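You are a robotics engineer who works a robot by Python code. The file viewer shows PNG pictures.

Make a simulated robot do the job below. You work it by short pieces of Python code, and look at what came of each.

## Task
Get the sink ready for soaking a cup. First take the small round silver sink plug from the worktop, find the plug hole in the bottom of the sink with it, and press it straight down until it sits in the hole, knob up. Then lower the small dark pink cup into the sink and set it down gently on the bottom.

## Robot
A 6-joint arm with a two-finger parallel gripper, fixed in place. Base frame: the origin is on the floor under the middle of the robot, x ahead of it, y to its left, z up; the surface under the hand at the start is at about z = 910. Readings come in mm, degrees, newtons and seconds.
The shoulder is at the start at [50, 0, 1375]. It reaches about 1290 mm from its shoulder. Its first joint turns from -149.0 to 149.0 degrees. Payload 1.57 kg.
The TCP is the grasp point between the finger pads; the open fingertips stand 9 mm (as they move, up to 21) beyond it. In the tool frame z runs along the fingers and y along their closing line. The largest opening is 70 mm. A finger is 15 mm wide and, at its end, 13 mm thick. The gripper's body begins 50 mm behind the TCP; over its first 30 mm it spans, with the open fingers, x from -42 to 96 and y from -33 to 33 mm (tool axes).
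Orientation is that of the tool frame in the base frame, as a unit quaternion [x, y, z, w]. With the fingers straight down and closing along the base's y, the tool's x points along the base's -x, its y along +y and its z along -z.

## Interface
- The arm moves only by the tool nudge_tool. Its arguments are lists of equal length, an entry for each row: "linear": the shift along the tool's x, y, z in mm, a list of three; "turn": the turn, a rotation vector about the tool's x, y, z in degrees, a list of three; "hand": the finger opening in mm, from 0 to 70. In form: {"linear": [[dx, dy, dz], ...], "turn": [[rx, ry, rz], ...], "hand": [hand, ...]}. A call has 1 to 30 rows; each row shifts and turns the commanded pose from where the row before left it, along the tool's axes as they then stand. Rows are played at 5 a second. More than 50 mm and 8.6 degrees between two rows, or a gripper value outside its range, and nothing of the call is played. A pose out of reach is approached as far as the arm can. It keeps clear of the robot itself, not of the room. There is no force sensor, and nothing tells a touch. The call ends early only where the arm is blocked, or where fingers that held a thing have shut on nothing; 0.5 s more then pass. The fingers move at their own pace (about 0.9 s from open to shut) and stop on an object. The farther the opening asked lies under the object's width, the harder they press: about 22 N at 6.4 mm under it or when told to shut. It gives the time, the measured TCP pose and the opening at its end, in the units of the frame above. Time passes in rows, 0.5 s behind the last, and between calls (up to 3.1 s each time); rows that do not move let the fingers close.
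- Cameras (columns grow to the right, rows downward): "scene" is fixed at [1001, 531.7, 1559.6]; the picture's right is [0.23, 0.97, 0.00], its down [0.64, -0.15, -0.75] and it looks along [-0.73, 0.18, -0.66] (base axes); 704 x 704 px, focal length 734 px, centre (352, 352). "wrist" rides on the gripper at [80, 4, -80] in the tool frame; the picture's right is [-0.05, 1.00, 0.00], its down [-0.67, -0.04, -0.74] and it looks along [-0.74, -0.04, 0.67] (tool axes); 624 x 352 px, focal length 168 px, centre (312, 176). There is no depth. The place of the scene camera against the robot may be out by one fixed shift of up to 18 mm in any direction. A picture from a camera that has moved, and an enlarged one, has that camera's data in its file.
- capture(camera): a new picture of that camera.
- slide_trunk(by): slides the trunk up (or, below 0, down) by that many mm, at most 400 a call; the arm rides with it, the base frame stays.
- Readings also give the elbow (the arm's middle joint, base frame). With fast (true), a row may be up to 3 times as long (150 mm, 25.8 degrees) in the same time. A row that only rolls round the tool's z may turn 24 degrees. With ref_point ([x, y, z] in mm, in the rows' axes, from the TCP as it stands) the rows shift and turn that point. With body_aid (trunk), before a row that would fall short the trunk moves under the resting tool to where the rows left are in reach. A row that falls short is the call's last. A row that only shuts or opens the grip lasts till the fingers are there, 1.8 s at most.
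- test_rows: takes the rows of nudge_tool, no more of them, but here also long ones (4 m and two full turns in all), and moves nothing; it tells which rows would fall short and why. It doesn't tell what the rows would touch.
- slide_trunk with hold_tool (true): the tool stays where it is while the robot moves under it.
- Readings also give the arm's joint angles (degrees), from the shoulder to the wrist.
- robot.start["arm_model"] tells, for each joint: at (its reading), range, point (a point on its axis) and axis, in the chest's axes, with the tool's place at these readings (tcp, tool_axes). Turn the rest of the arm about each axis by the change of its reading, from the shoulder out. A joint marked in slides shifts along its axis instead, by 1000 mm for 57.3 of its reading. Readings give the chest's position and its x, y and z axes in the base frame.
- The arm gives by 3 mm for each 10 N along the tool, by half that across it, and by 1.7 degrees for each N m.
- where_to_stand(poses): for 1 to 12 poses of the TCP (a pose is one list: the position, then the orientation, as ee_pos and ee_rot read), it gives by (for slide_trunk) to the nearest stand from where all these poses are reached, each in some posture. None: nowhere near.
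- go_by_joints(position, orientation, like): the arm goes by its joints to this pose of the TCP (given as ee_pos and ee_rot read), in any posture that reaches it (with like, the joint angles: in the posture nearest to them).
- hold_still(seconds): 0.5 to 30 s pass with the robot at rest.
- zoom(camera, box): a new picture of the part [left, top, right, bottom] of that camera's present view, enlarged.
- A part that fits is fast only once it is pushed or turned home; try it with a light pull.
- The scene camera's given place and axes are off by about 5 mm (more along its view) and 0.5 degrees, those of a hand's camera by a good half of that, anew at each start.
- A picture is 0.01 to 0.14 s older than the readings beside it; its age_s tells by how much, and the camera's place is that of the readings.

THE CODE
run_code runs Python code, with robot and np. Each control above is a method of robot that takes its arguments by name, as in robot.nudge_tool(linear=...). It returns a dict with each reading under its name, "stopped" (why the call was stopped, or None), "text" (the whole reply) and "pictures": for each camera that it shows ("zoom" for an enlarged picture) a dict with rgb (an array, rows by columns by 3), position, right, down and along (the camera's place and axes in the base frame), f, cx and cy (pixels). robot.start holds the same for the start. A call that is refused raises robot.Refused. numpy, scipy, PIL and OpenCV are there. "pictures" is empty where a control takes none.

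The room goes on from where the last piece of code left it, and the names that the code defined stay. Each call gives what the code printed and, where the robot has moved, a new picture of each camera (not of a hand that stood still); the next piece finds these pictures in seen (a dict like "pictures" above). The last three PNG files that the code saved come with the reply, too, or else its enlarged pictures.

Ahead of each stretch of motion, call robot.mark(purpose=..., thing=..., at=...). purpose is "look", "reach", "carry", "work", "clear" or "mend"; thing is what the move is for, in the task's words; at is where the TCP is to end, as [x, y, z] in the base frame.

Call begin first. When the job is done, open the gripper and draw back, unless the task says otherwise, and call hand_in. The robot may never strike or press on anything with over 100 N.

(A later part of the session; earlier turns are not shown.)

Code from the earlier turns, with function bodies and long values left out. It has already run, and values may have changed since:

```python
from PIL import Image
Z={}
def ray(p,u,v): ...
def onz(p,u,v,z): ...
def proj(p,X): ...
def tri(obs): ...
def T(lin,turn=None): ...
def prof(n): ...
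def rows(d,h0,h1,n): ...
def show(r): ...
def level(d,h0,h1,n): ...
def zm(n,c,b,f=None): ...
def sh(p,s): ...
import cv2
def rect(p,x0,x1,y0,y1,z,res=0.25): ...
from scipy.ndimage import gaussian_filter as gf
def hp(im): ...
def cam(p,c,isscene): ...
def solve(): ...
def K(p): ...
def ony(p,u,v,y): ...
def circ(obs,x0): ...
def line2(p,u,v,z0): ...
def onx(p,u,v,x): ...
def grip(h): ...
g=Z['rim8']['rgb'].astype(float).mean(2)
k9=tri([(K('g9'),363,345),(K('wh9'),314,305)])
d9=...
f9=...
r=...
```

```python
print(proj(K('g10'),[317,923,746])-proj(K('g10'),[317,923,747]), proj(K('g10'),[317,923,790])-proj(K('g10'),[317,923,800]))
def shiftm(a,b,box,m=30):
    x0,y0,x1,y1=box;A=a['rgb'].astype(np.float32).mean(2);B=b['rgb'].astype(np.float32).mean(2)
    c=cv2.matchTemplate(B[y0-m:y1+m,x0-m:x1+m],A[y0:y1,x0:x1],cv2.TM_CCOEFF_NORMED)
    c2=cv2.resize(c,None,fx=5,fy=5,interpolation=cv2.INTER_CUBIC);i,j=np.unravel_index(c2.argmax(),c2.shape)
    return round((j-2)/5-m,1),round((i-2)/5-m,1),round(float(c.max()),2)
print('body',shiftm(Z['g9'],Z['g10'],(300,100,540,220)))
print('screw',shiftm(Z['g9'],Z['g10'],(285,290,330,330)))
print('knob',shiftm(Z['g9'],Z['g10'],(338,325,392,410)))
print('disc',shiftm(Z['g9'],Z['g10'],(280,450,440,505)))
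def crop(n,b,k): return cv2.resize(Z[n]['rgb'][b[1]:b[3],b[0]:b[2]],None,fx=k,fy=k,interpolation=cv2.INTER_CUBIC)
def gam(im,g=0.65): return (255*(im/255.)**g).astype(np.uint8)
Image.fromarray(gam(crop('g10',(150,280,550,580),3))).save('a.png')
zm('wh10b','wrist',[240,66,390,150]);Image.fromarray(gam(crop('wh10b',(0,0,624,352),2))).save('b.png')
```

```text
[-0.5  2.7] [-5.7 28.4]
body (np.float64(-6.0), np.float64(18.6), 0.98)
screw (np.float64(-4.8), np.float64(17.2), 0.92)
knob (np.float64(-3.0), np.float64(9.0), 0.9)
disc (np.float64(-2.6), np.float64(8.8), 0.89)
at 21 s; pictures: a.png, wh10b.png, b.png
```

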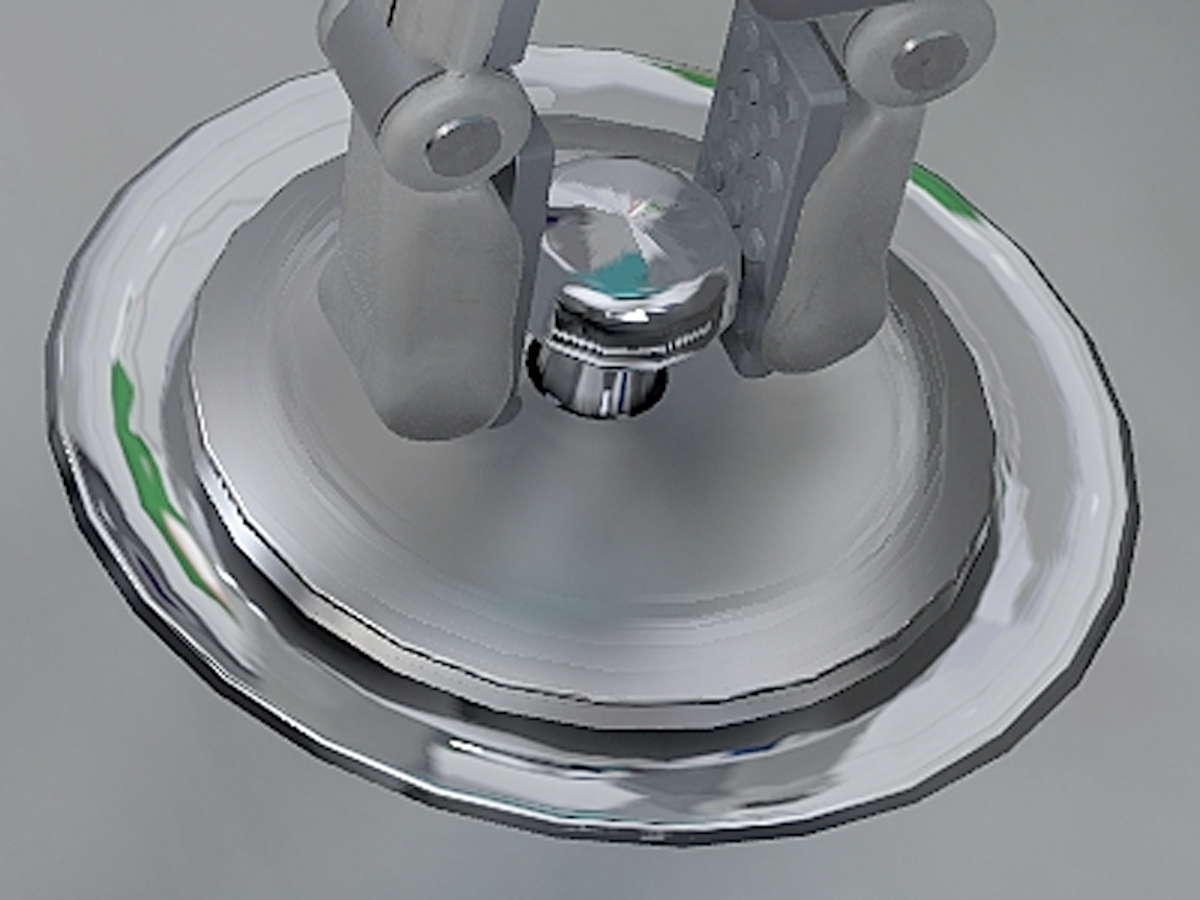

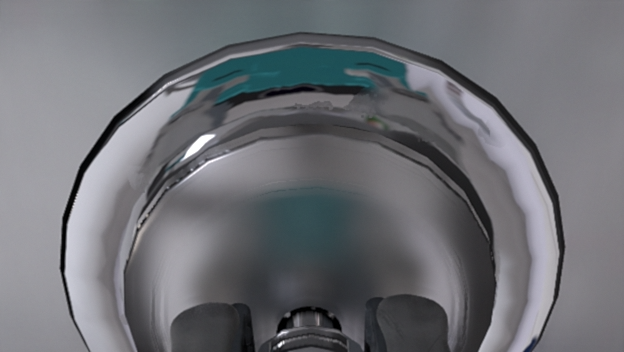

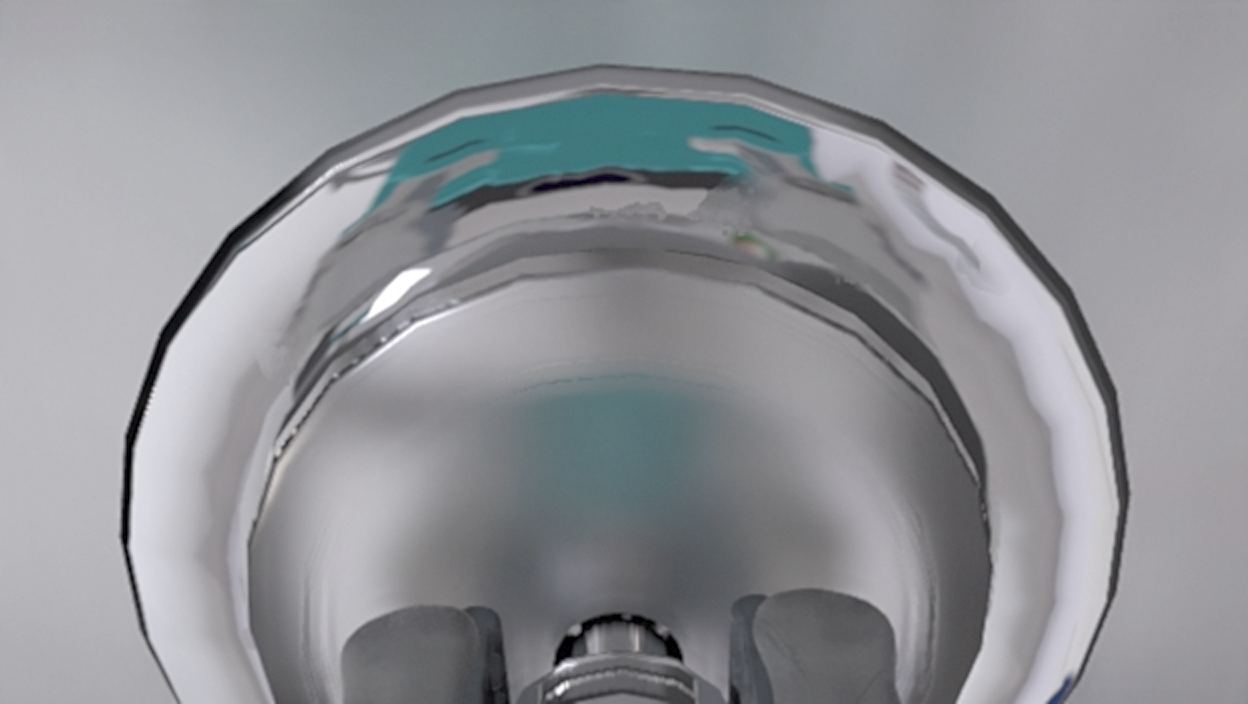

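```python
robot.mark(purpose='work',thing='sink plug',at=[317.8,922.2,772])
r=robot.slide_trunk(by=2.6);show(r);R11=r
zm('wh11','wrist',[225,72,403,172])
zm('g11','scene',[453,360,573,480])
def cmp(a,b):
    print('body',shiftm(Z[a],Z[b],(300,120,540,240)))
    print('screw',shiftm(Z[a],Z[b],(280,305,325,347)))
    print('knob',shiftm(Z[a],Z[b],(336,335,390,418)))
    print('disc',shiftm(Z[a],Z[b],(280,460,440,517)))
cmp('g10','g11')
```

```text
time_s: 21.6
ee_pos: [317.8, 922.8, 773.3]
ee_rot: [0.0, 1.0, -0.001, 0.0]
finger_gap: 20.2
joint angles: [-73.8, 0.0, 14.2, 13.4, 0.0, -90.1, 73.8]
elbow: [288.9, 826.0, 959.1]
trunk travel left (down, up): [-454.0, 516.0]
chest position: [-0.2, 0.0, 957.0]
chest axes: [[1.0, 0.0, 0.0], [0.0, 1.0, 0.0], [0.0, 0.0, 1.0]]
body (np.float64(1.8), np.float64(-5.6), 0.99)
screw (np.float64(1.0), np.float64(-5.4), 0.91)
knob (np.float64(0.8), np.float64(-5.0), 0.93)
disc (np.float64(0.8), np.float64(-4.8), 0.9)
at 22 s; pictures: scene, wrist, wh11.png, g11.png
```

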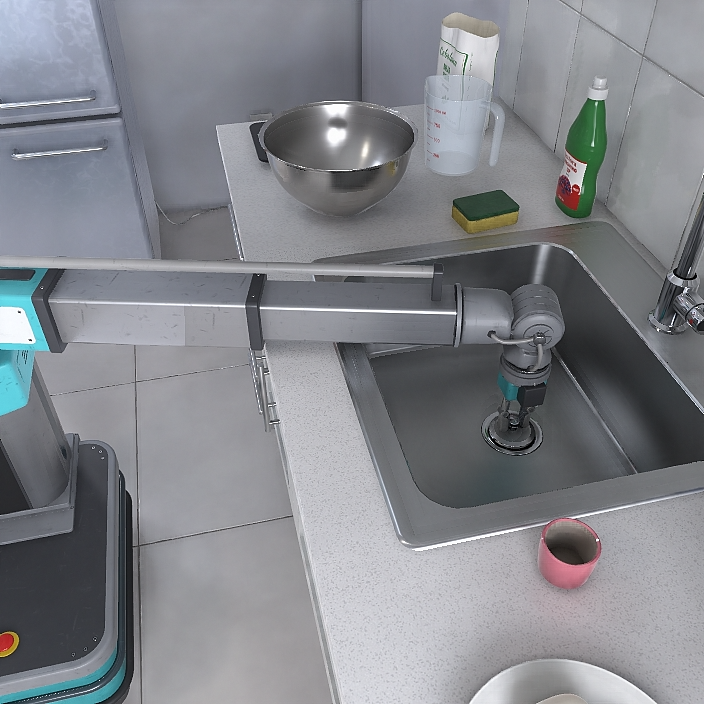

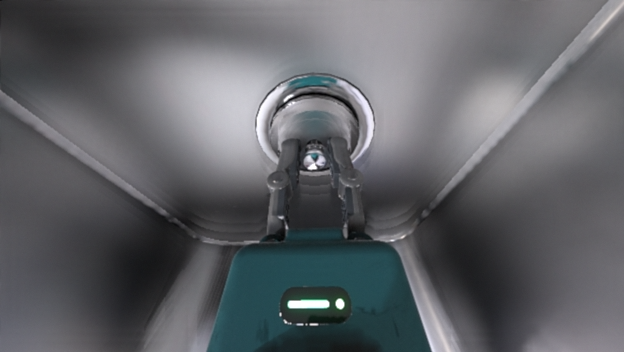

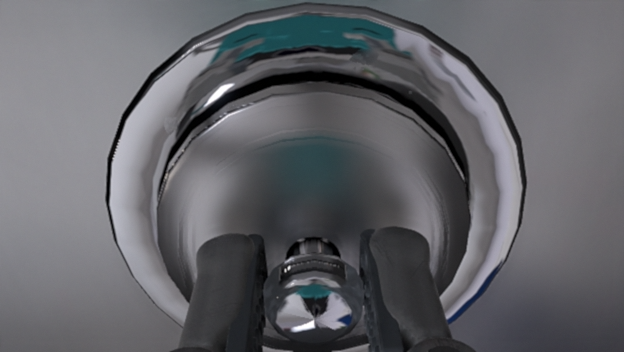

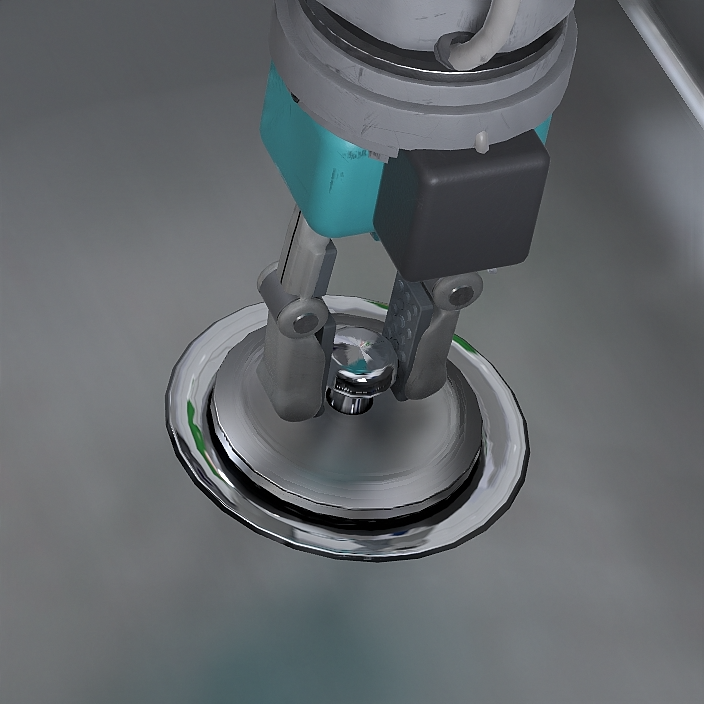

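```python
r=robot.capture(camera='scene');show(r)
zm('g11b','scene',[453,360,573,480]);cmp('g11','g11b')
Image.fromarray(gam(np.vstack([crop(n,(190,400,520,570),3) for n in('g9','g10','g11b')]))).save('a.png')
Image.fromarray(gam(np.vstack([crop('hole',(150,210,550,500),3),crop('g8',(140,330,540,630),3)]),0.5)).save('b.png')
```

```text
taken
body (np.float64(0.0), np.float64(0.0), 1.0)
screw (np.float64(0.0), np.float64(0.0), 1.0)
knob (np.float64(0.0), np.float64(0.0), 1.0)
disc (np.float64(0.0), np.float64(0.0), 1.0)
at 22 s; pictures: g11b.png, a.png, b.png
```

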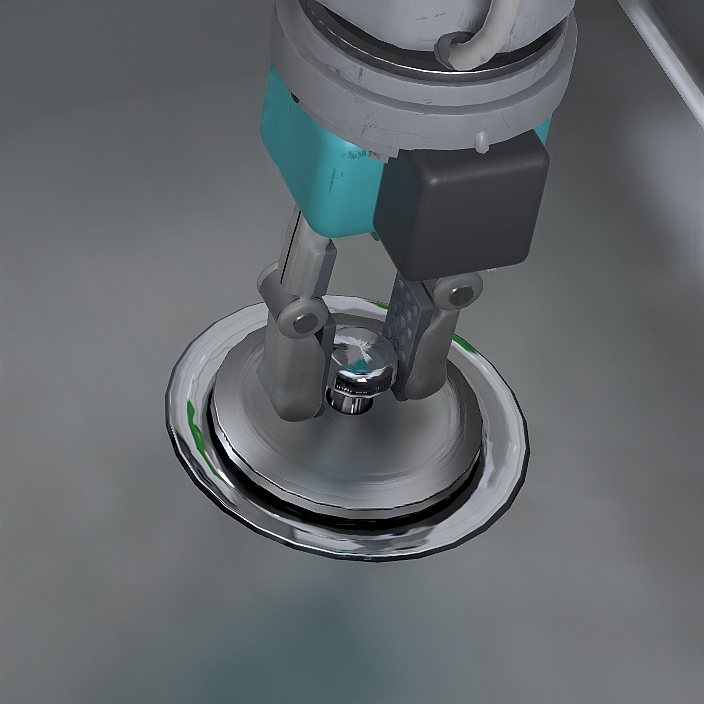

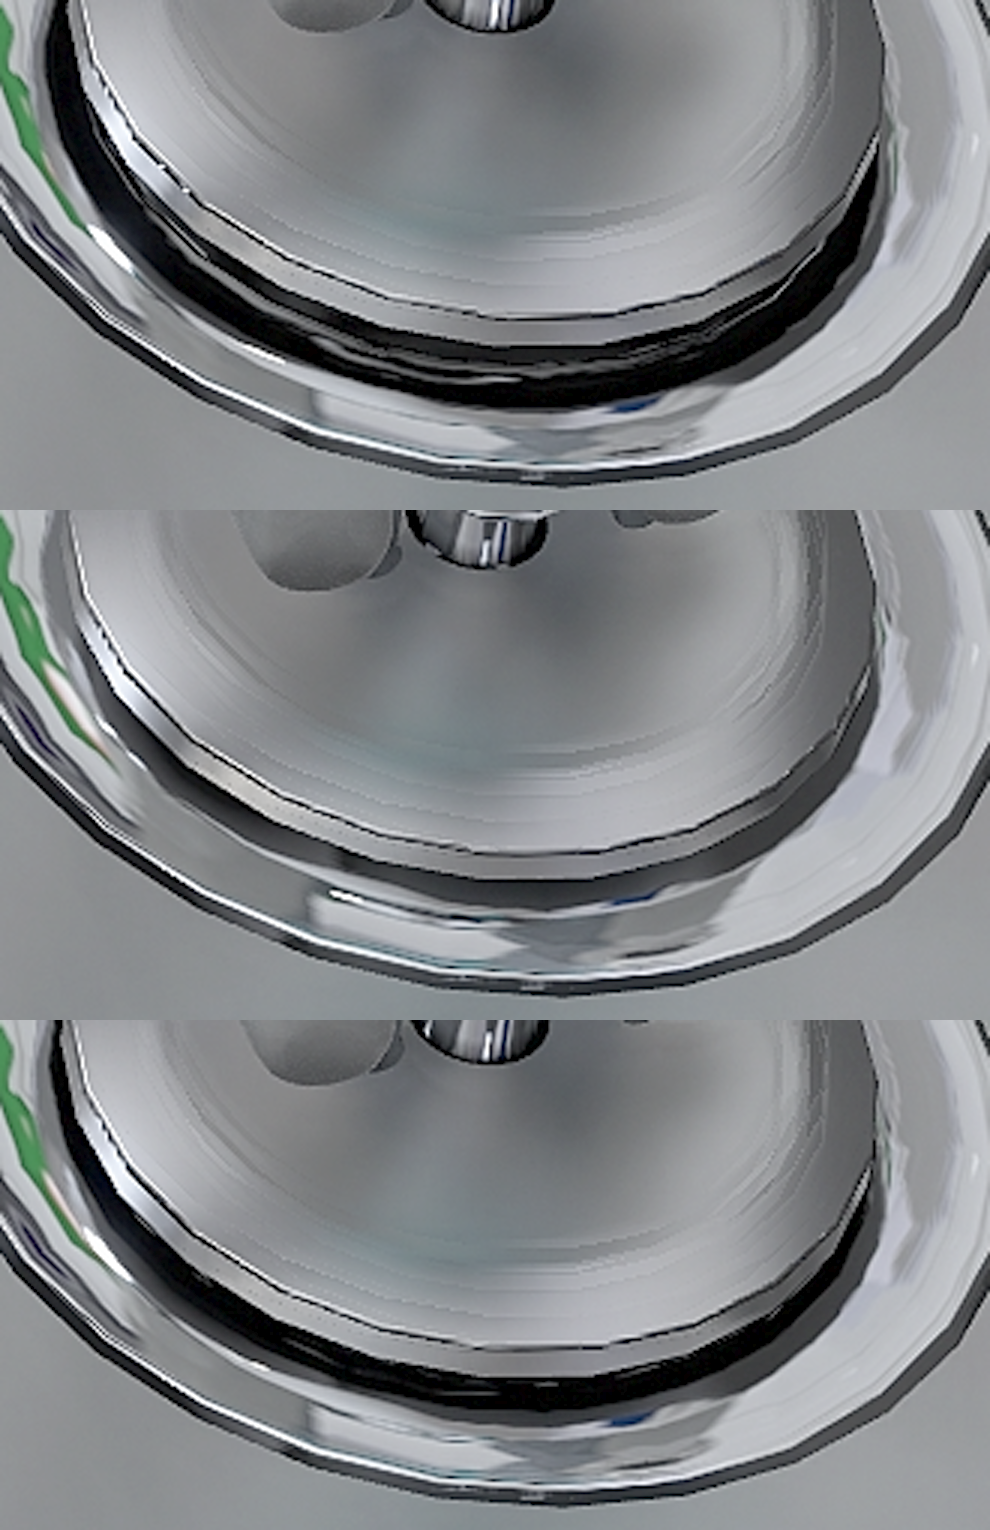

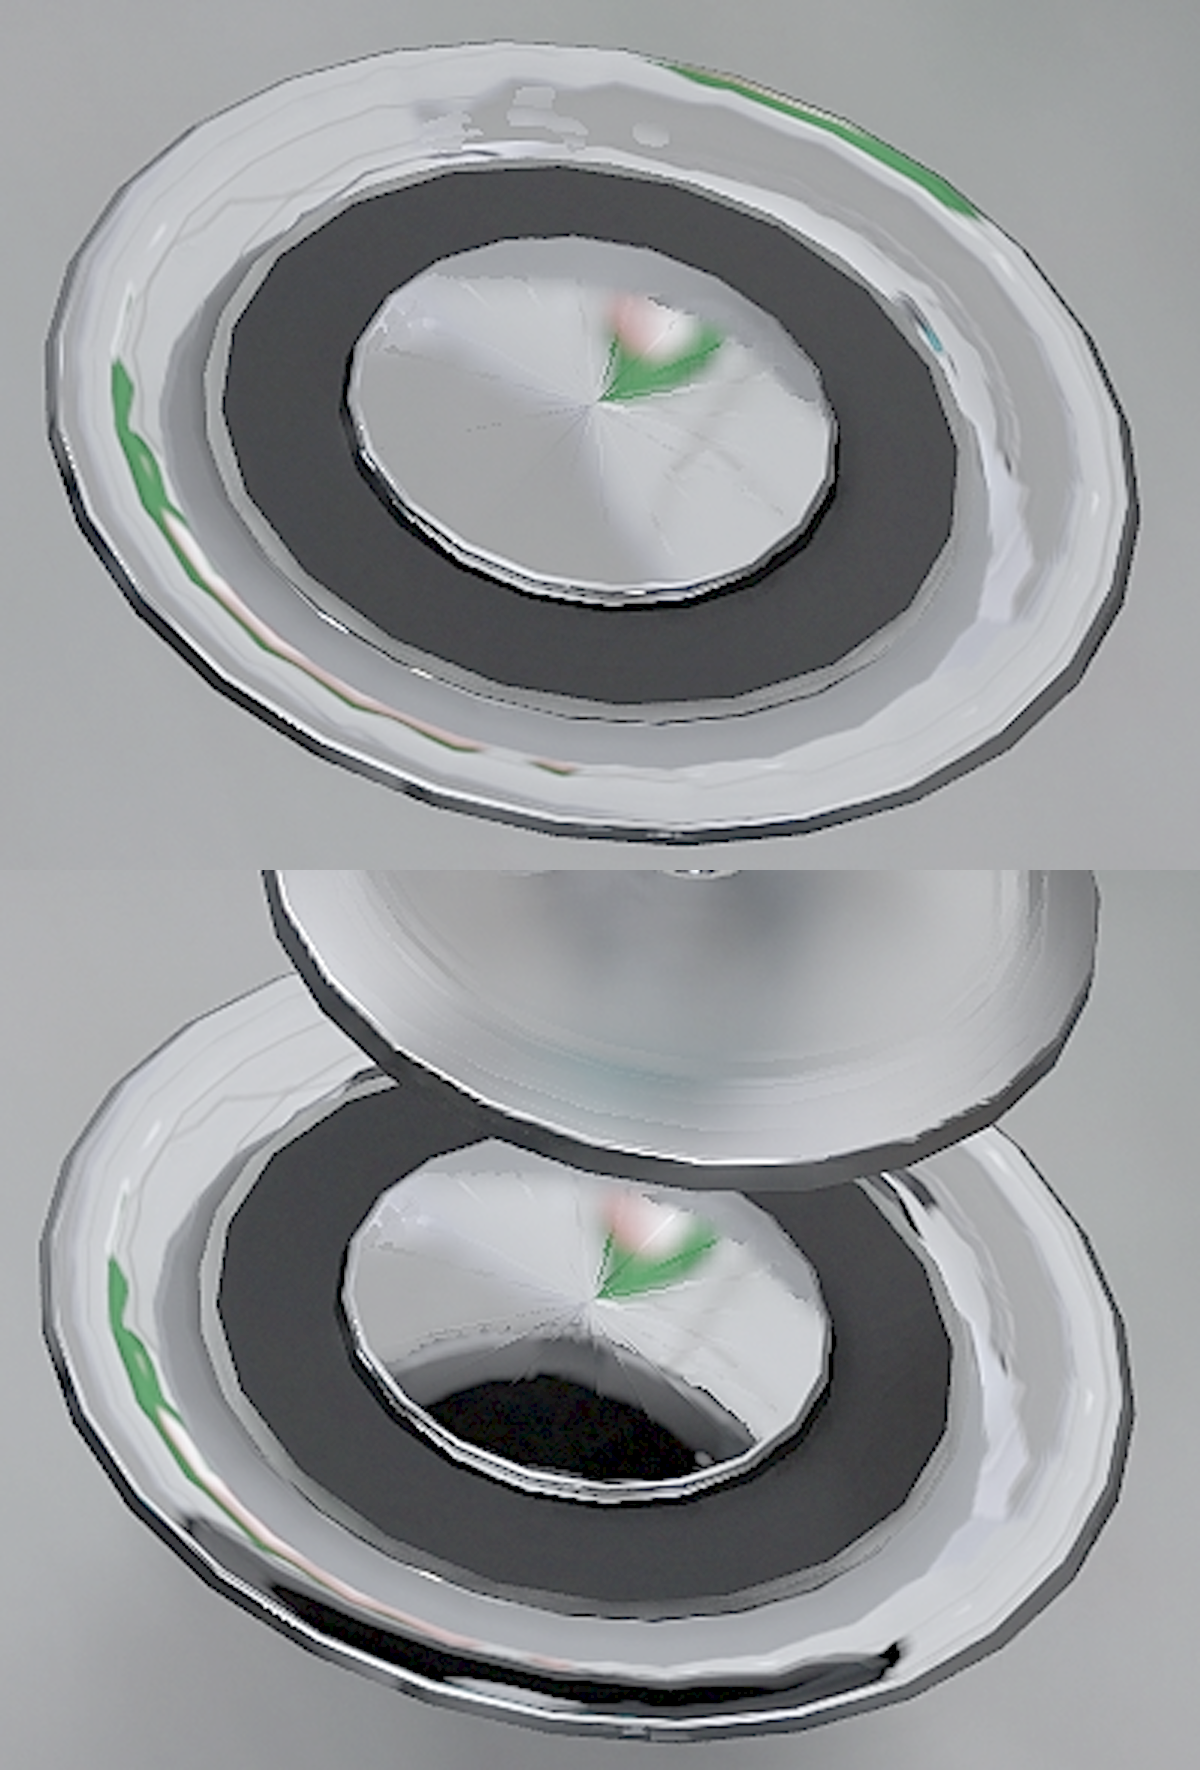

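```python
robot.mark(purpose='work',thing='sink plug',at=[317.8,922.3,770])
r=robot.slide_trunk(by=25);show(r)
r=robot.slide_trunk(by=-24);show(r)
zm('g12a','scene',[453,360,573,480]);cmp('g10','g12a')
r=robot.slide_trunk(by=-4);show(r)
r=robot.hold_still(seconds=0.6);show(r);R12=r
zm('wh12','wrist',[225,72,403,172])
zm('g12','scene',[453,360,573,480]);cmp('g10','g12')
```

```text
time_s: 22.6
ee_pos: [318.5, 923.7, 798.6]
ee_rot: [0.0, 1.0, -0.001, 0.0]
finger_gap: 20.2
joint angles: [-73.8, 0.0, 14.2, 13.3, 0.0, -90.1, 73.8]
elbow: [288.6, 824.4, 983.3]
trunk travel left (down, up): [-479.0, 491.0]
chest position: [-0.9, -0.8, 984.1]
chest axes: [[1.0, 0.0, 0.0], [0.0, 1.0, -0.0002], [0.0, 0.0002, 1.0]]
time_s: 23.5
ee_pos: [317.8, 922.2, 773.7]
ee_rot: [0.0, 1.0, -0.001, 0.0]
finger_gap: 20.2
joint angles: [-73.8, 0.0, 14.2, 13.4, 0.0, -90.1, 73.8]
elbow: [290.9, 823.8, 961.7]
trunk travel left (down, up): [-455.0, 515.0]
chest position: [-0.9, 0.2, 960.5]
chest axes: [[1.0, 0.0, 0.0], [0.0, 1.0, -0.0001], [0.0, 0.0001, 1.0]]
body (np.float64(2.2), np.float64(-9.0), 0.99)
screw (np.float64(1.4), np.float64(-8.8), 0.92)
knob (np.float64(1.0), np.float64(-8.2), 0.89)
disc (np.float64(1.0), np.float64(-8.0), 0.92)
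time_s: 24.1
ee_pos: [317.6, 922.6, 771.4]
ee_rot: [0.0, 1.0, 0.0, 0.0]
finger_gap: 20.2
joint angles: [-73.8, 0.0, 14.2, 13.4, 0.0, -90.1, 73.8]
elbow: [290.4, 827.3, 953.9]
trunk travel left (down, up): [-451.0, 519.0]
chest position: [-1.2, -1.0, 955.0]
chest axes: [[1.0, 0.0, 0.0004], [0.0, 1.0, 0.0008], [-0.0004, -0.0008, 1.0]]
time_s: 24.7
ee_pos: [317.6, 922.5, 771.4]
ee_rot: [0.0, 1.0, 0.0, 0.0]
finger_gap: 20.2
joint angles: [-73.8, 0.0, 14.2, 13.4, 0.0, -90.1, 73.8]
elbow: [290.4, 827.3, 953.9]
trunk travel left (down, up): [-451.0, 519.0]
chest position: [-1.2, -1.0, 955.0]
chest axes: [[1.0, 0.0, 0.0003], [0.0, 1.0, 0.0008], [-0.0003, -0.0008, 1.0]]
body (np.float64(-0.6), np.float64(0.4), 0.99)
screw (np.float64(-0.6), np.float64(0.0), 0.94)
knob (np.float64(-0.8), np.float64(-0.2), 0.91)
disc (np.float64(-0.4), np.float64(-0.2), 0.96)
at 25 s; pictures: scene, wrist, g12a.png, wh12.png, g12.png
```

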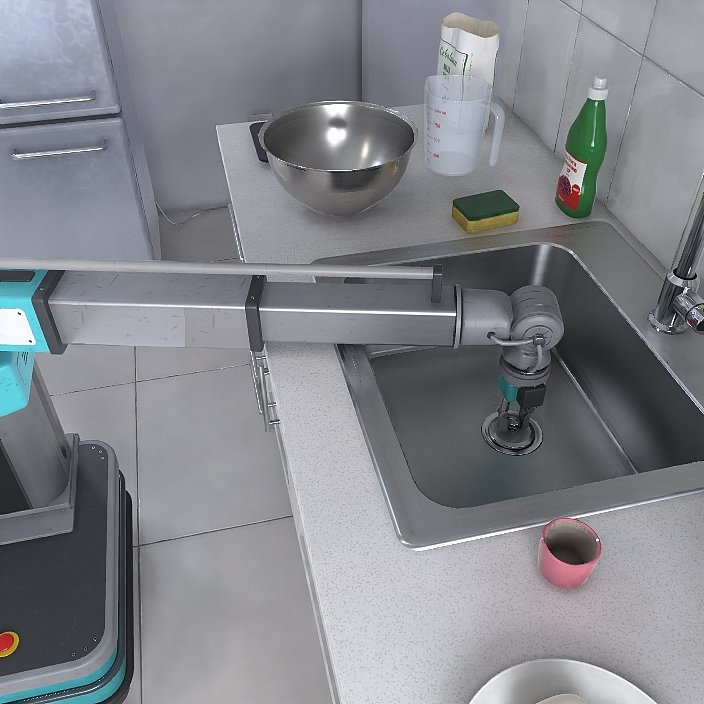

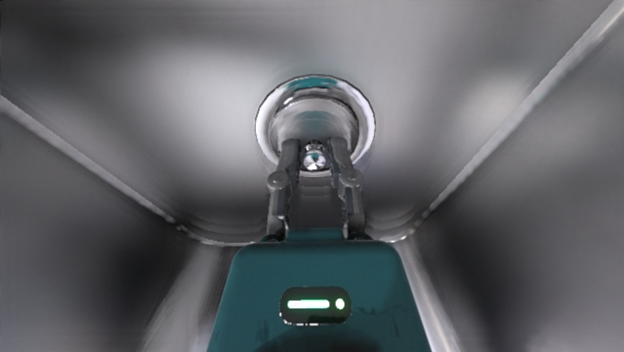

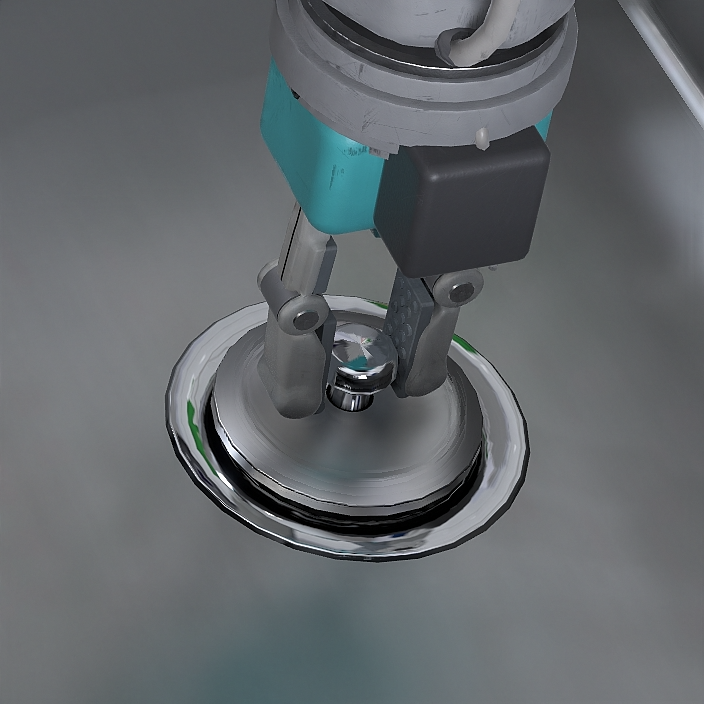

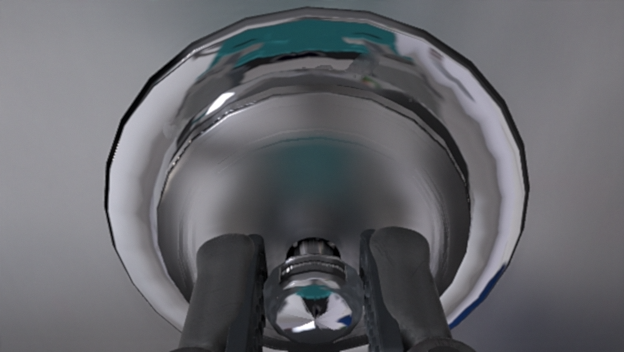

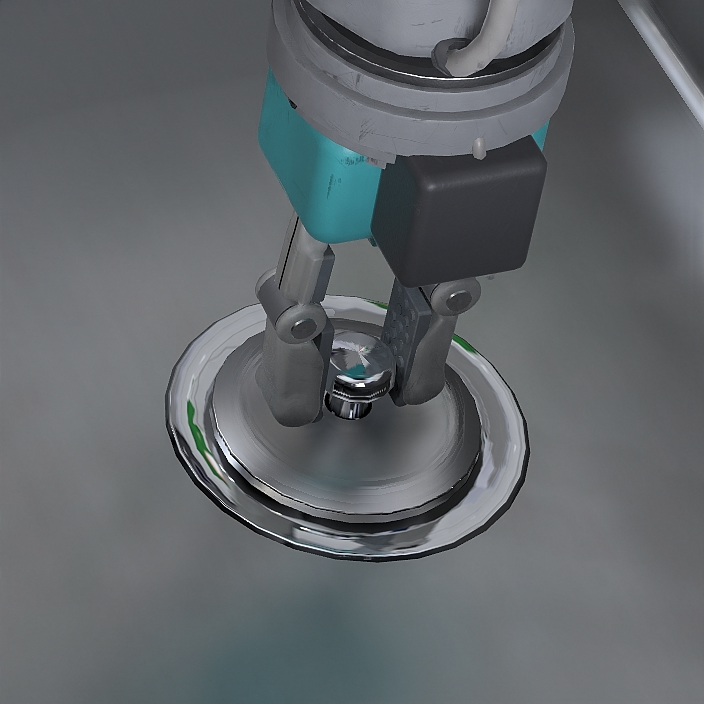

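```python
robot.mark(purpose='work',thing='sink plug',at=[317.7,922.5,773])
r=grip(19.2)
zm('g13a','scene',[453,360,573,480]);cmp('g12','g13a')
r=robot.slide_trunk(by=3);show(r)
zm('wh13','wrist',[225,72,403,172])
zm('g13','scene',[453,360,573,480]);cmp('g12','g13')
```

```text
time_s: 25.8
ee_pos: [318.4, 922.1, 770.4]
ee_rot: [0.0, 1.0, -0.001, 0.0]
finger_gap: 20.2
joint angles: [-73.8, 0.0, 14.2, 13.4, 0.0, -90.1, 73.8]
elbow: [290.4, 827.3, 953.9]
joints allow a turn about the tool's z of: [90.0, -240.0]
trunk travel left (down, up): [-451.0, 519.0]
chest position: [-1.0, -1.0, 955.2]
chest axes: [[1.0, 0.0, 0.0], [0.0, 1.0, -0.0001], [0.0, 0.0001, 1.0]]
body (np.float64(0.4), np.float64(3.0), 0.99)
screw (np.float64(-1.6), np.float64(3.0), 0.91)
knob (np.float64(0.6), np.float64(-0.2), 0.89)
disc (np.float64(0.8), np.float64(-0.2), 0.92)
time_s: 26.6
ee_pos: [317.9, 922.4, 773.6]
ee_rot: [0.0, 1.0, -0.001, 0.0]
finger_gap: 20.2
joint angles: [-73.8, 0.0, 14.2, 13.4, 0.0, -90.1, 73.8]
elbow: [288.9, 826.5, 961.6]
trunk travel left (down, up): [-454.0, 516.0]
chest position: [-0.6, 1.0, 959.1]
chest axes: [[1.0, 0.0, 0.0], [0.0, 1.0, -0.0001], [0.0, 0.0001, 1.0]]
body (np.float64(3.2), np.float64(-6.6), 0.99)
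screw (np.float64(1.0), np.float64(-5.8), 0.95)
knob (np.float64(3.0), np.float64(-9.0), 0.91)
disc (np.float64(2.6), np.float64(-8.4), 0.85)
at 27 s; pictures: scene, wrist, g13a.png, wh13.png, g13.png
```

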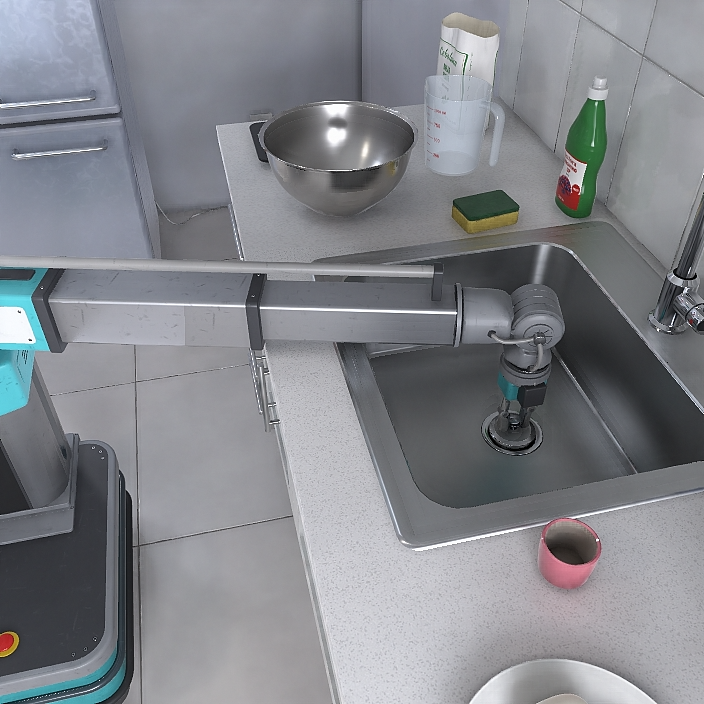

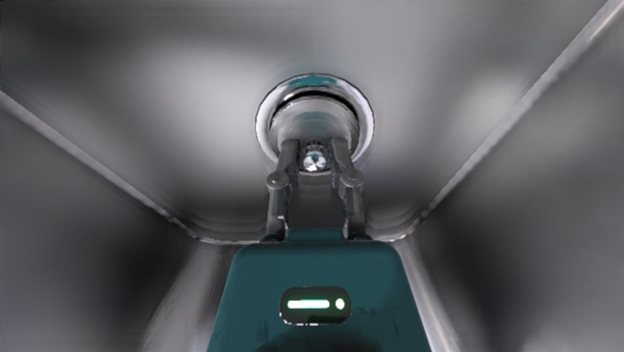

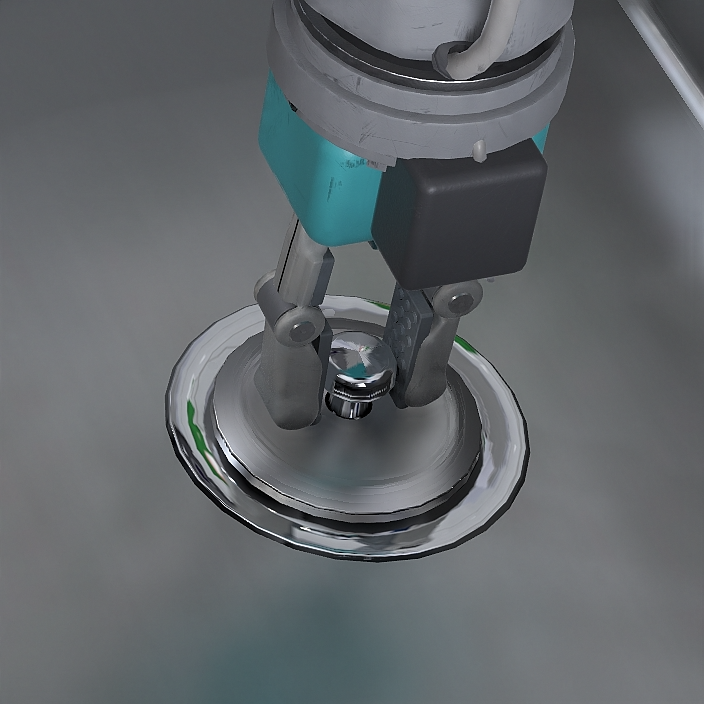

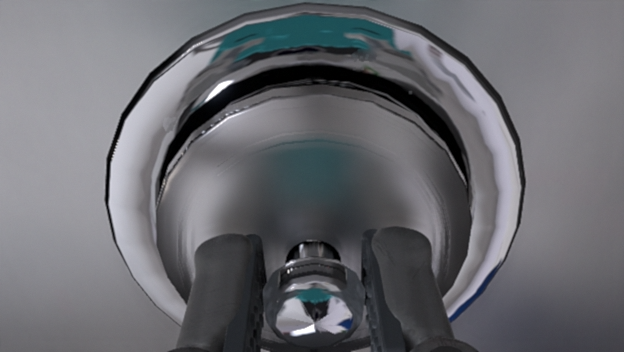

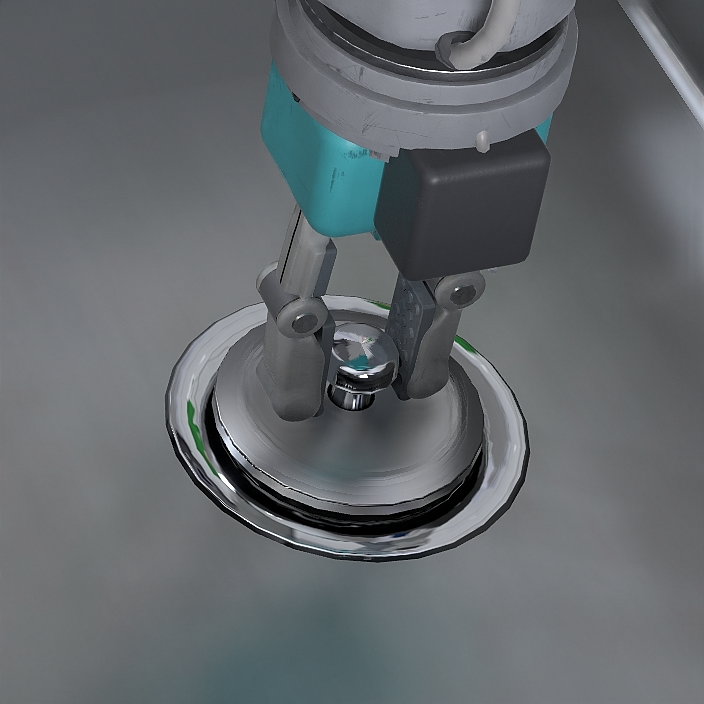

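```python
from scipy.ndimage import map_coordinates as mc
def polar(p,c,z,r0,r1,dr=0.05):
    th=np.radians(np.arange(0,360,0.3));rr=np.arange(r0,r1,dr)
    P=np.stack([c[0]+rr[:,None]*np.cos(th),c[1]+rr[:,None]*np.sin(th),np.full((len(rr),len(th)),z)],-1)
    uv=proj(p,P).astype(np.float32)-0.5
    im=cv2.remap(p['rgb'],uv[...,0],uv[...,1],cv2.INTER_CUBIC)
    im=gam(im).copy()
    for k in np.arange(np.ceil(r0),r1):
        if k%2==0: im[int(round((k-r0)/dr)),::6]=(255,0,0)
    for a in (90,180,270): im[::4,int(a/0.3)]=(0,0,255)
    return im
c=(316.9,923.6)
Image.fromarray(np.vstack([polar(K('hole'),c,739.3,28,50),polar(K('g12'),c,742.7,28,38)])).save('a.png')
Image.fromarray(np.vstack([polar(K('wh12'),c,739.3,40,50),polar(K('wh12'),c,742.7,28,38),polar(K('wh13'),c,739.3,40,50),polar(K('wh13'),c,745.8,28,38)])).save('b.png')
```

```text
at 27 s; pictures: a.png, b.png
```

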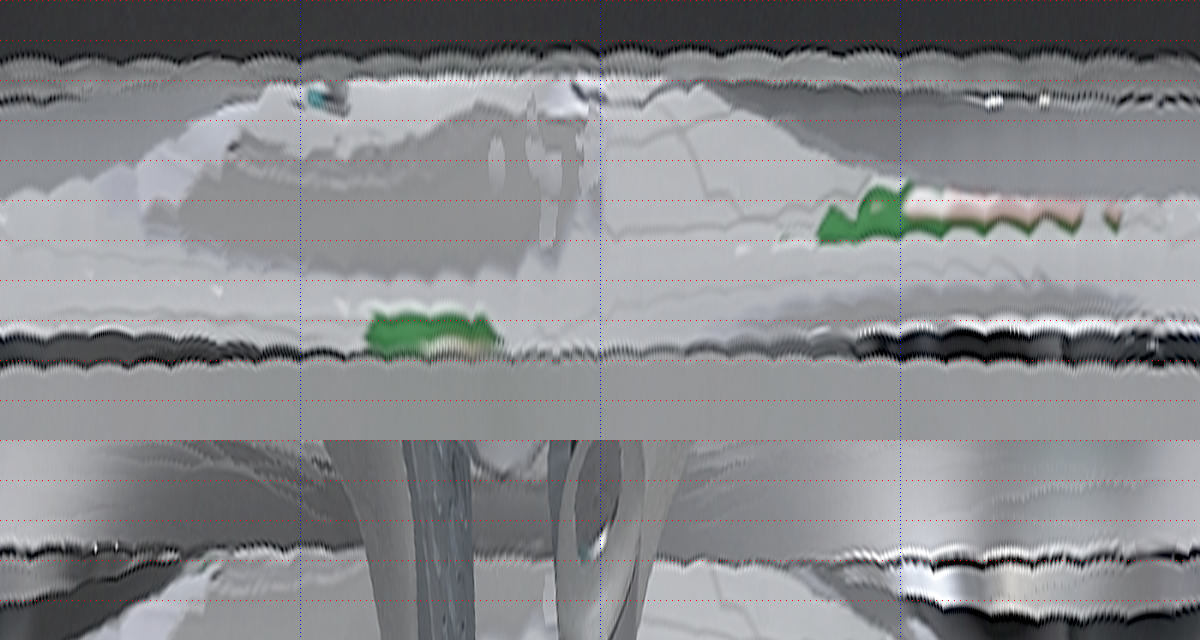

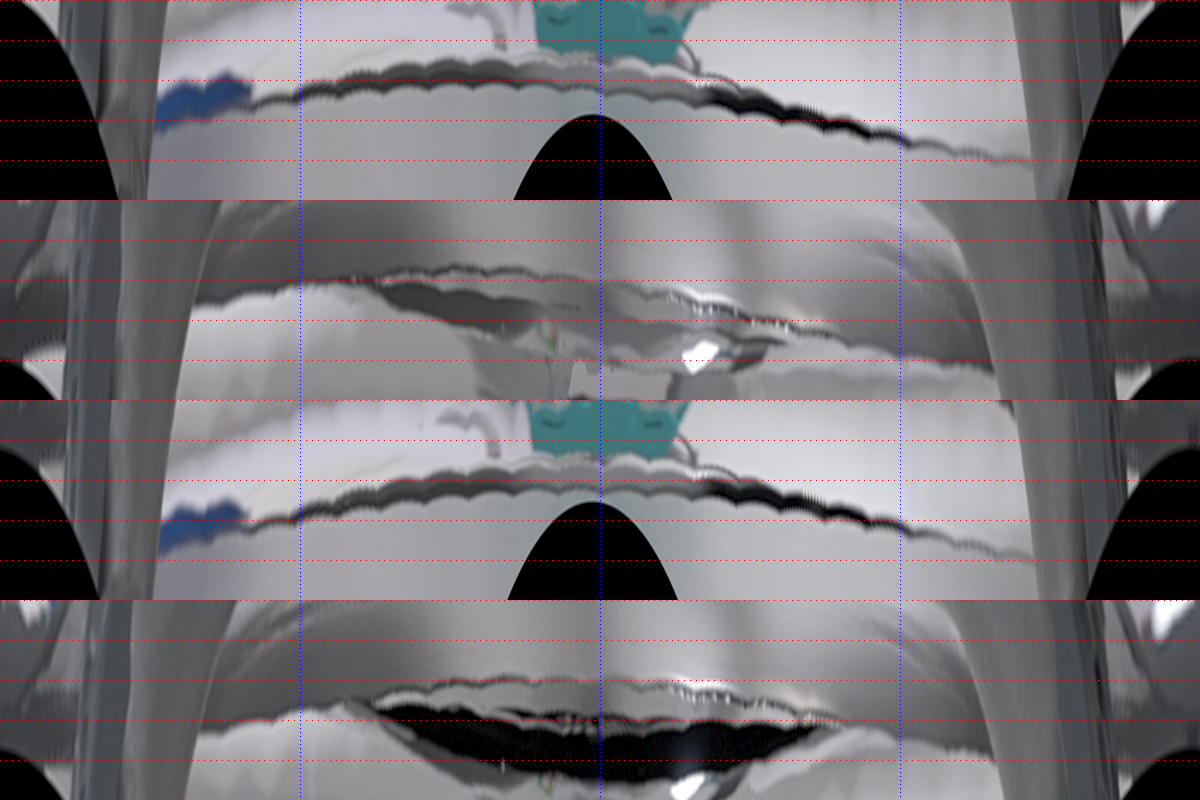

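```python
def match_z(a,b,pts,z=909.3):
    out=[]
    for x,y in pts:
        A,ma=hp(rect(K(a),x-14,x+14,y-14,y+14,z,0.2));B,mb=hp(rect(K(b),x-14,x+14,y-14,y+14,z,0.2))
        c=cv2.matchTemplate(B[15:-15,15:-15],A[35:-35,35:-35],cv2.TM_CCOEFF_NORMED);i,j=np.unravel_index(c.argmax(),c.shape)
        P=tri([(K(a),*proj(K(a),[x,y,z])),(K(b),*proj(K(b),[x+(i-20)*.2,y+(j-20)*.2,z]))])
        print(x,y,round(float(c.max()),2),np.round(P[0],2).tolist(),round(P[1][0],2))
match_z('plug','wp4',[(645,592),(645,690),(625,597),(625,688),(660,688)])
c=(645.5,641.5)
Image.fromarray(np.vstack([polar(K('plug'),c,914,28,38),polar(K('wp4'),c,914,28,38)])).save('a.png')
Image.fromarray(gam(np.hstack([crop('wp',(110,100,250,190),5),crop('wp1',(130,115,270,205),5)]),1.3)).save('b.png')
```

```text
645 592 0.61 [642.87, 589.83, 907.88] 2.65
645 690 0.97 [644.59, 690.49, 908.71] 0.34
625 597 0.61 [626.93, 595.86, 913.47] 0.79
625 688 0.95 [624.45, 688.47, 908.45] 0.26
660 688 0.23 [659.53, 688.62, 908.6] 0.44
at 27 s; pictures: a.png, b.png
```

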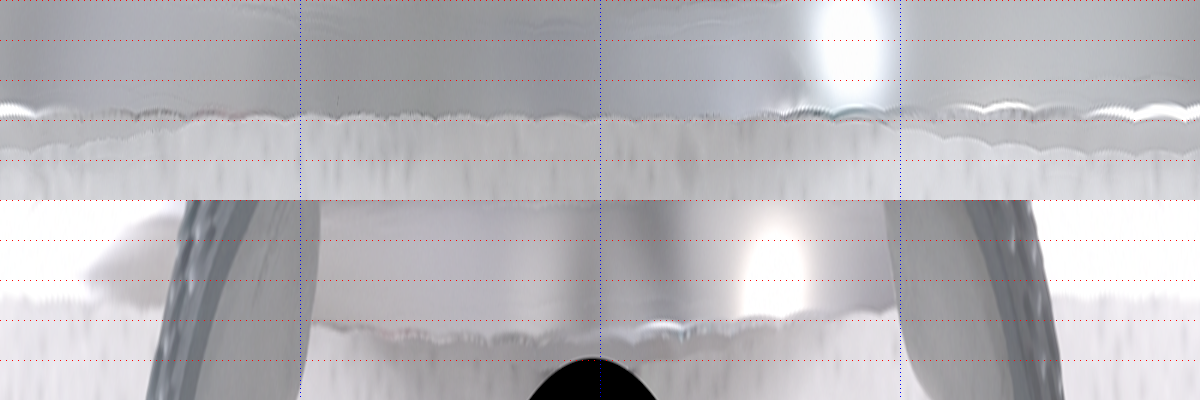

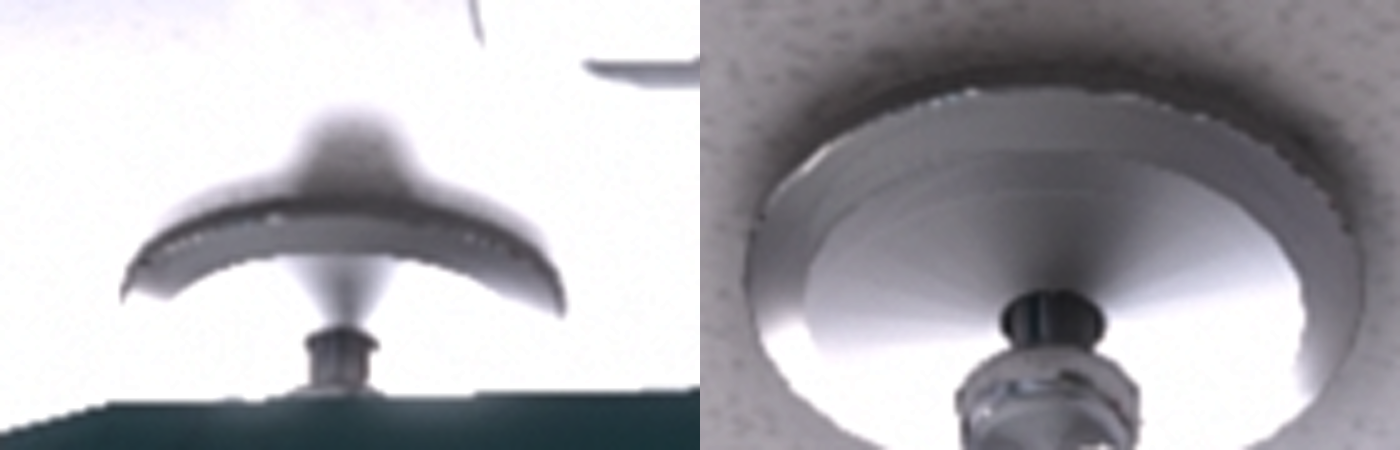

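```python
robot.mark(purpose='work',thing='sink plug',at=[317.8,922.5,769.5])
r=grip(12)
r=robot.slide_trunk(by=20)
r=robot.slide_trunk(by=-20);show(r)
zm('g14a','scene',[453,360,573,480]);cmp('g12','g14a')
gap=-shiftm(Z['g12'],Z['g14a'],(280,460,440,517))[1]/2.7;print('gap',gap)
if 1<gap<5:
    r=robot.slide_trunk(by=-float(gap+1.4));show(r)
    r=robot.hold_still(seconds=0.6);show(r)
    zm('wh14','wrist',[225,72,403,172])
    zm('g14','scene',[453,360,573,480]);cmp('g12','g14')
```

```text
time_s: 27.2
ee_pos: [317.9, 922.4, 773.6]
ee_rot: [0.0, 1.0, -0.001, 0.0]
finger_gap: 20.2
joint angles: [-73.8, 0.0, 14.2, 13.4, 0.0, -90.1, 73.8]
elbow: [288.9, 826.5, 961.6]
joints allow a turn about the tool's z of: [90.0, -240.0]
trunk travel left (down, up): [-454.0, 516.0]
chest position: [-0.6, 1.0, 959.1]
chest axes: [[1.0, 0.0, 0.0], [0.0, 1.0, -0.0001], [0.0, 0.0001, 1.0]]
time_s: 28.9
ee_pos: [317.5, 921.4, 771.9]
ee_rot: [0.0, 1.0, 0.0, 0.001]
finger_gap: 20.4
joint angles: [-73.8, 0.0, 14.2, 13.4, -0.1, -90.1, 73.9]
elbow: [289.9, 826.5, 961.6]
trunk travel left (down, up): [-454.0, 516.0]
chest position: [-0.6, -0.2, 958.5]
chest axes: [[1.0, 0.0, 0.0004], [0.0, 1.0, 0.0008], [-0.0004, -0.0008, 1.0]]
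body (np.float64(0.2), np.float64(-10.0), 0.99)
screw (np.float64(0.4), np.float64(-8.8), 0.93)
knob (np.float64(0.0), np.float64(1.0), 0.88)
disc (np.float64(0.4), np.float64(1.0), 0.89)
gap -0.37037037037037035
at 29 s; pictures: scene, wrist, g14a.png
```

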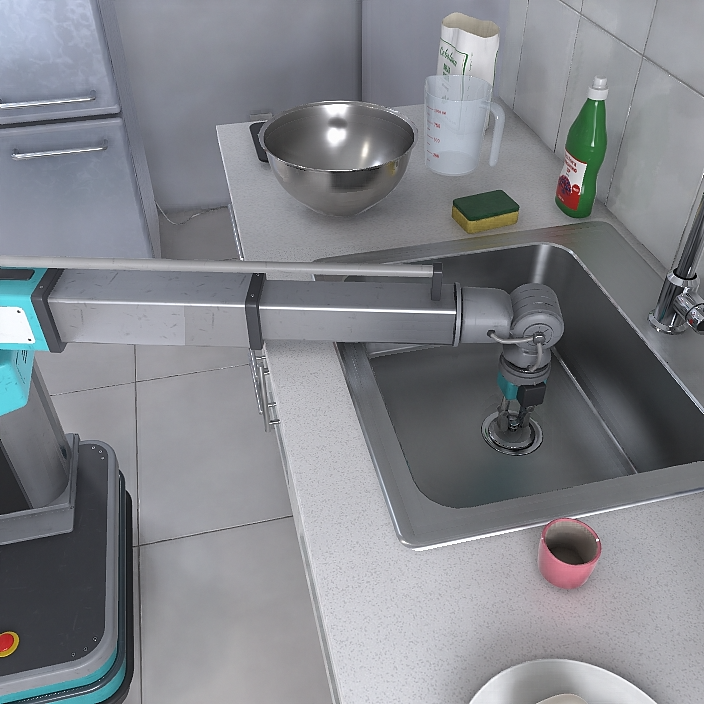

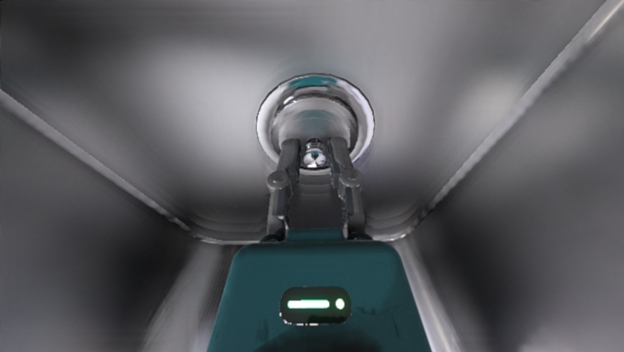

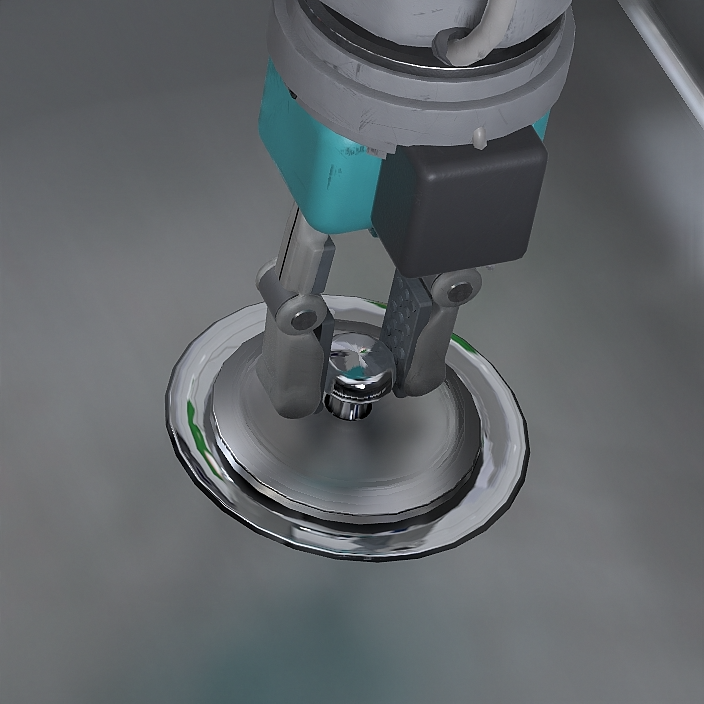

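```python
zm('wh14','wrist',[225,72,403,172])
for a,b in [('wh12','wh13'),('wh12','wh14')]:
    print(a,b,'L',shiftm(Z[a],Z[b],(195,232,262,310),12),'R',shiftm(Z[a],Z[b],(364,226,435,310),12))
r=grip(20.0)
zm('g15a','scene',[453,360,573,480]);cmp('g14a','g15a')
r=robot.slide_trunk(by=2);show(r)
zm('wh15','wrist',[225,72,403,172])
zm('g15','scene',[453,360,573,480]);cmp('g15a','g15')
a,b='wh12','wh15';print(a,b,'L',shiftm(Z[a],Z[b],(195,232,262,310),12),'R',shiftm(Z[a],Z[b],(364,226,435,310),12))
Image.fromarray(np.vstack([Z[n]['rgb'] for n in('wh12','wh14','wh15')])).save('a.png')
```

```text
wh12 wh13 L (np.float64(-1.6), np.float64(-0.2), 0.99) R (np.float64(1.8), np.float64(-0.4), 0.99)
wh12 wh14 L (np.float64(0.4), np.float64(-0.2), 0.98) R (np.float64(-0.2), np.float64(-0.2), 0.97)
time_s: 29.8
ee_pos: [316.4, 922.3, 772.8]
ee_rot: [0.0, 1.0, -0.001, 0.001]
finger_gap: 20.4
joint angles: [-73.8, 0.0, 14.2, 13.3, -0.1, -90.0, 73.9]
elbow: [287.9, 825.1, 957.5]
joints allow a turn about the tool's z of: [90.0, -240.0]
trunk travel left (down, up): [-454.0, 516.0]
chest position: [-0.1, -0.5, 958.2]
chest axes: [[1.0, 0.0, 0.0], [0.0, 1.0, -0.0001], [0.0, 0.0001, 1.0]]
body (np.float64(1.0), np.float64(2.6), 0.99)
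screw (np.float64(-1.2), np.float64(2.8), 0.93)
knob (np.float64(0.6), np.float64(-0.2), 0.89)
disc (np.float64(0.8), np.float64(-0.2), 0.95)
time_s: 30.4
ee_pos: [316.6, 923.7, 774.7]
ee_rot: [0.0, 1.0, 0.0, 0.001]
finger_gap: 20.4
joint angles: [-73.8, 0.0, 14.2, 13.3, -0.1, -90.0, 73.9]
elbow: [291.3, 827.3, 962.3]
trunk travel left (down, up): [-456.0, 514.0]
chest position: [-0.1, 0.1, 961.4]
chest axes: [[1.0, 0.0, 0.0], [0.0, 1.0, 0.0], [0.0, 0.0, 1.0]]
body (np.float64(1.2), np.float64(-6.0), 0.99)
screw (np.float64(1.6), np.float64(-5.6), 0.94)
knob (np.float64(0.8), np.float64(0.0), 0.95)
disc (np.float64(0.8), np.float64(0.0), 0.98)
wh12 wh15 L (np.float64(-1.8), np.float64(0.2), 0.97) R (np.float64(2.2), np.float64(0.0), 0.91)
at 30 s; pictures: scene, wrist, wh15.png, g15.png, a.png
```

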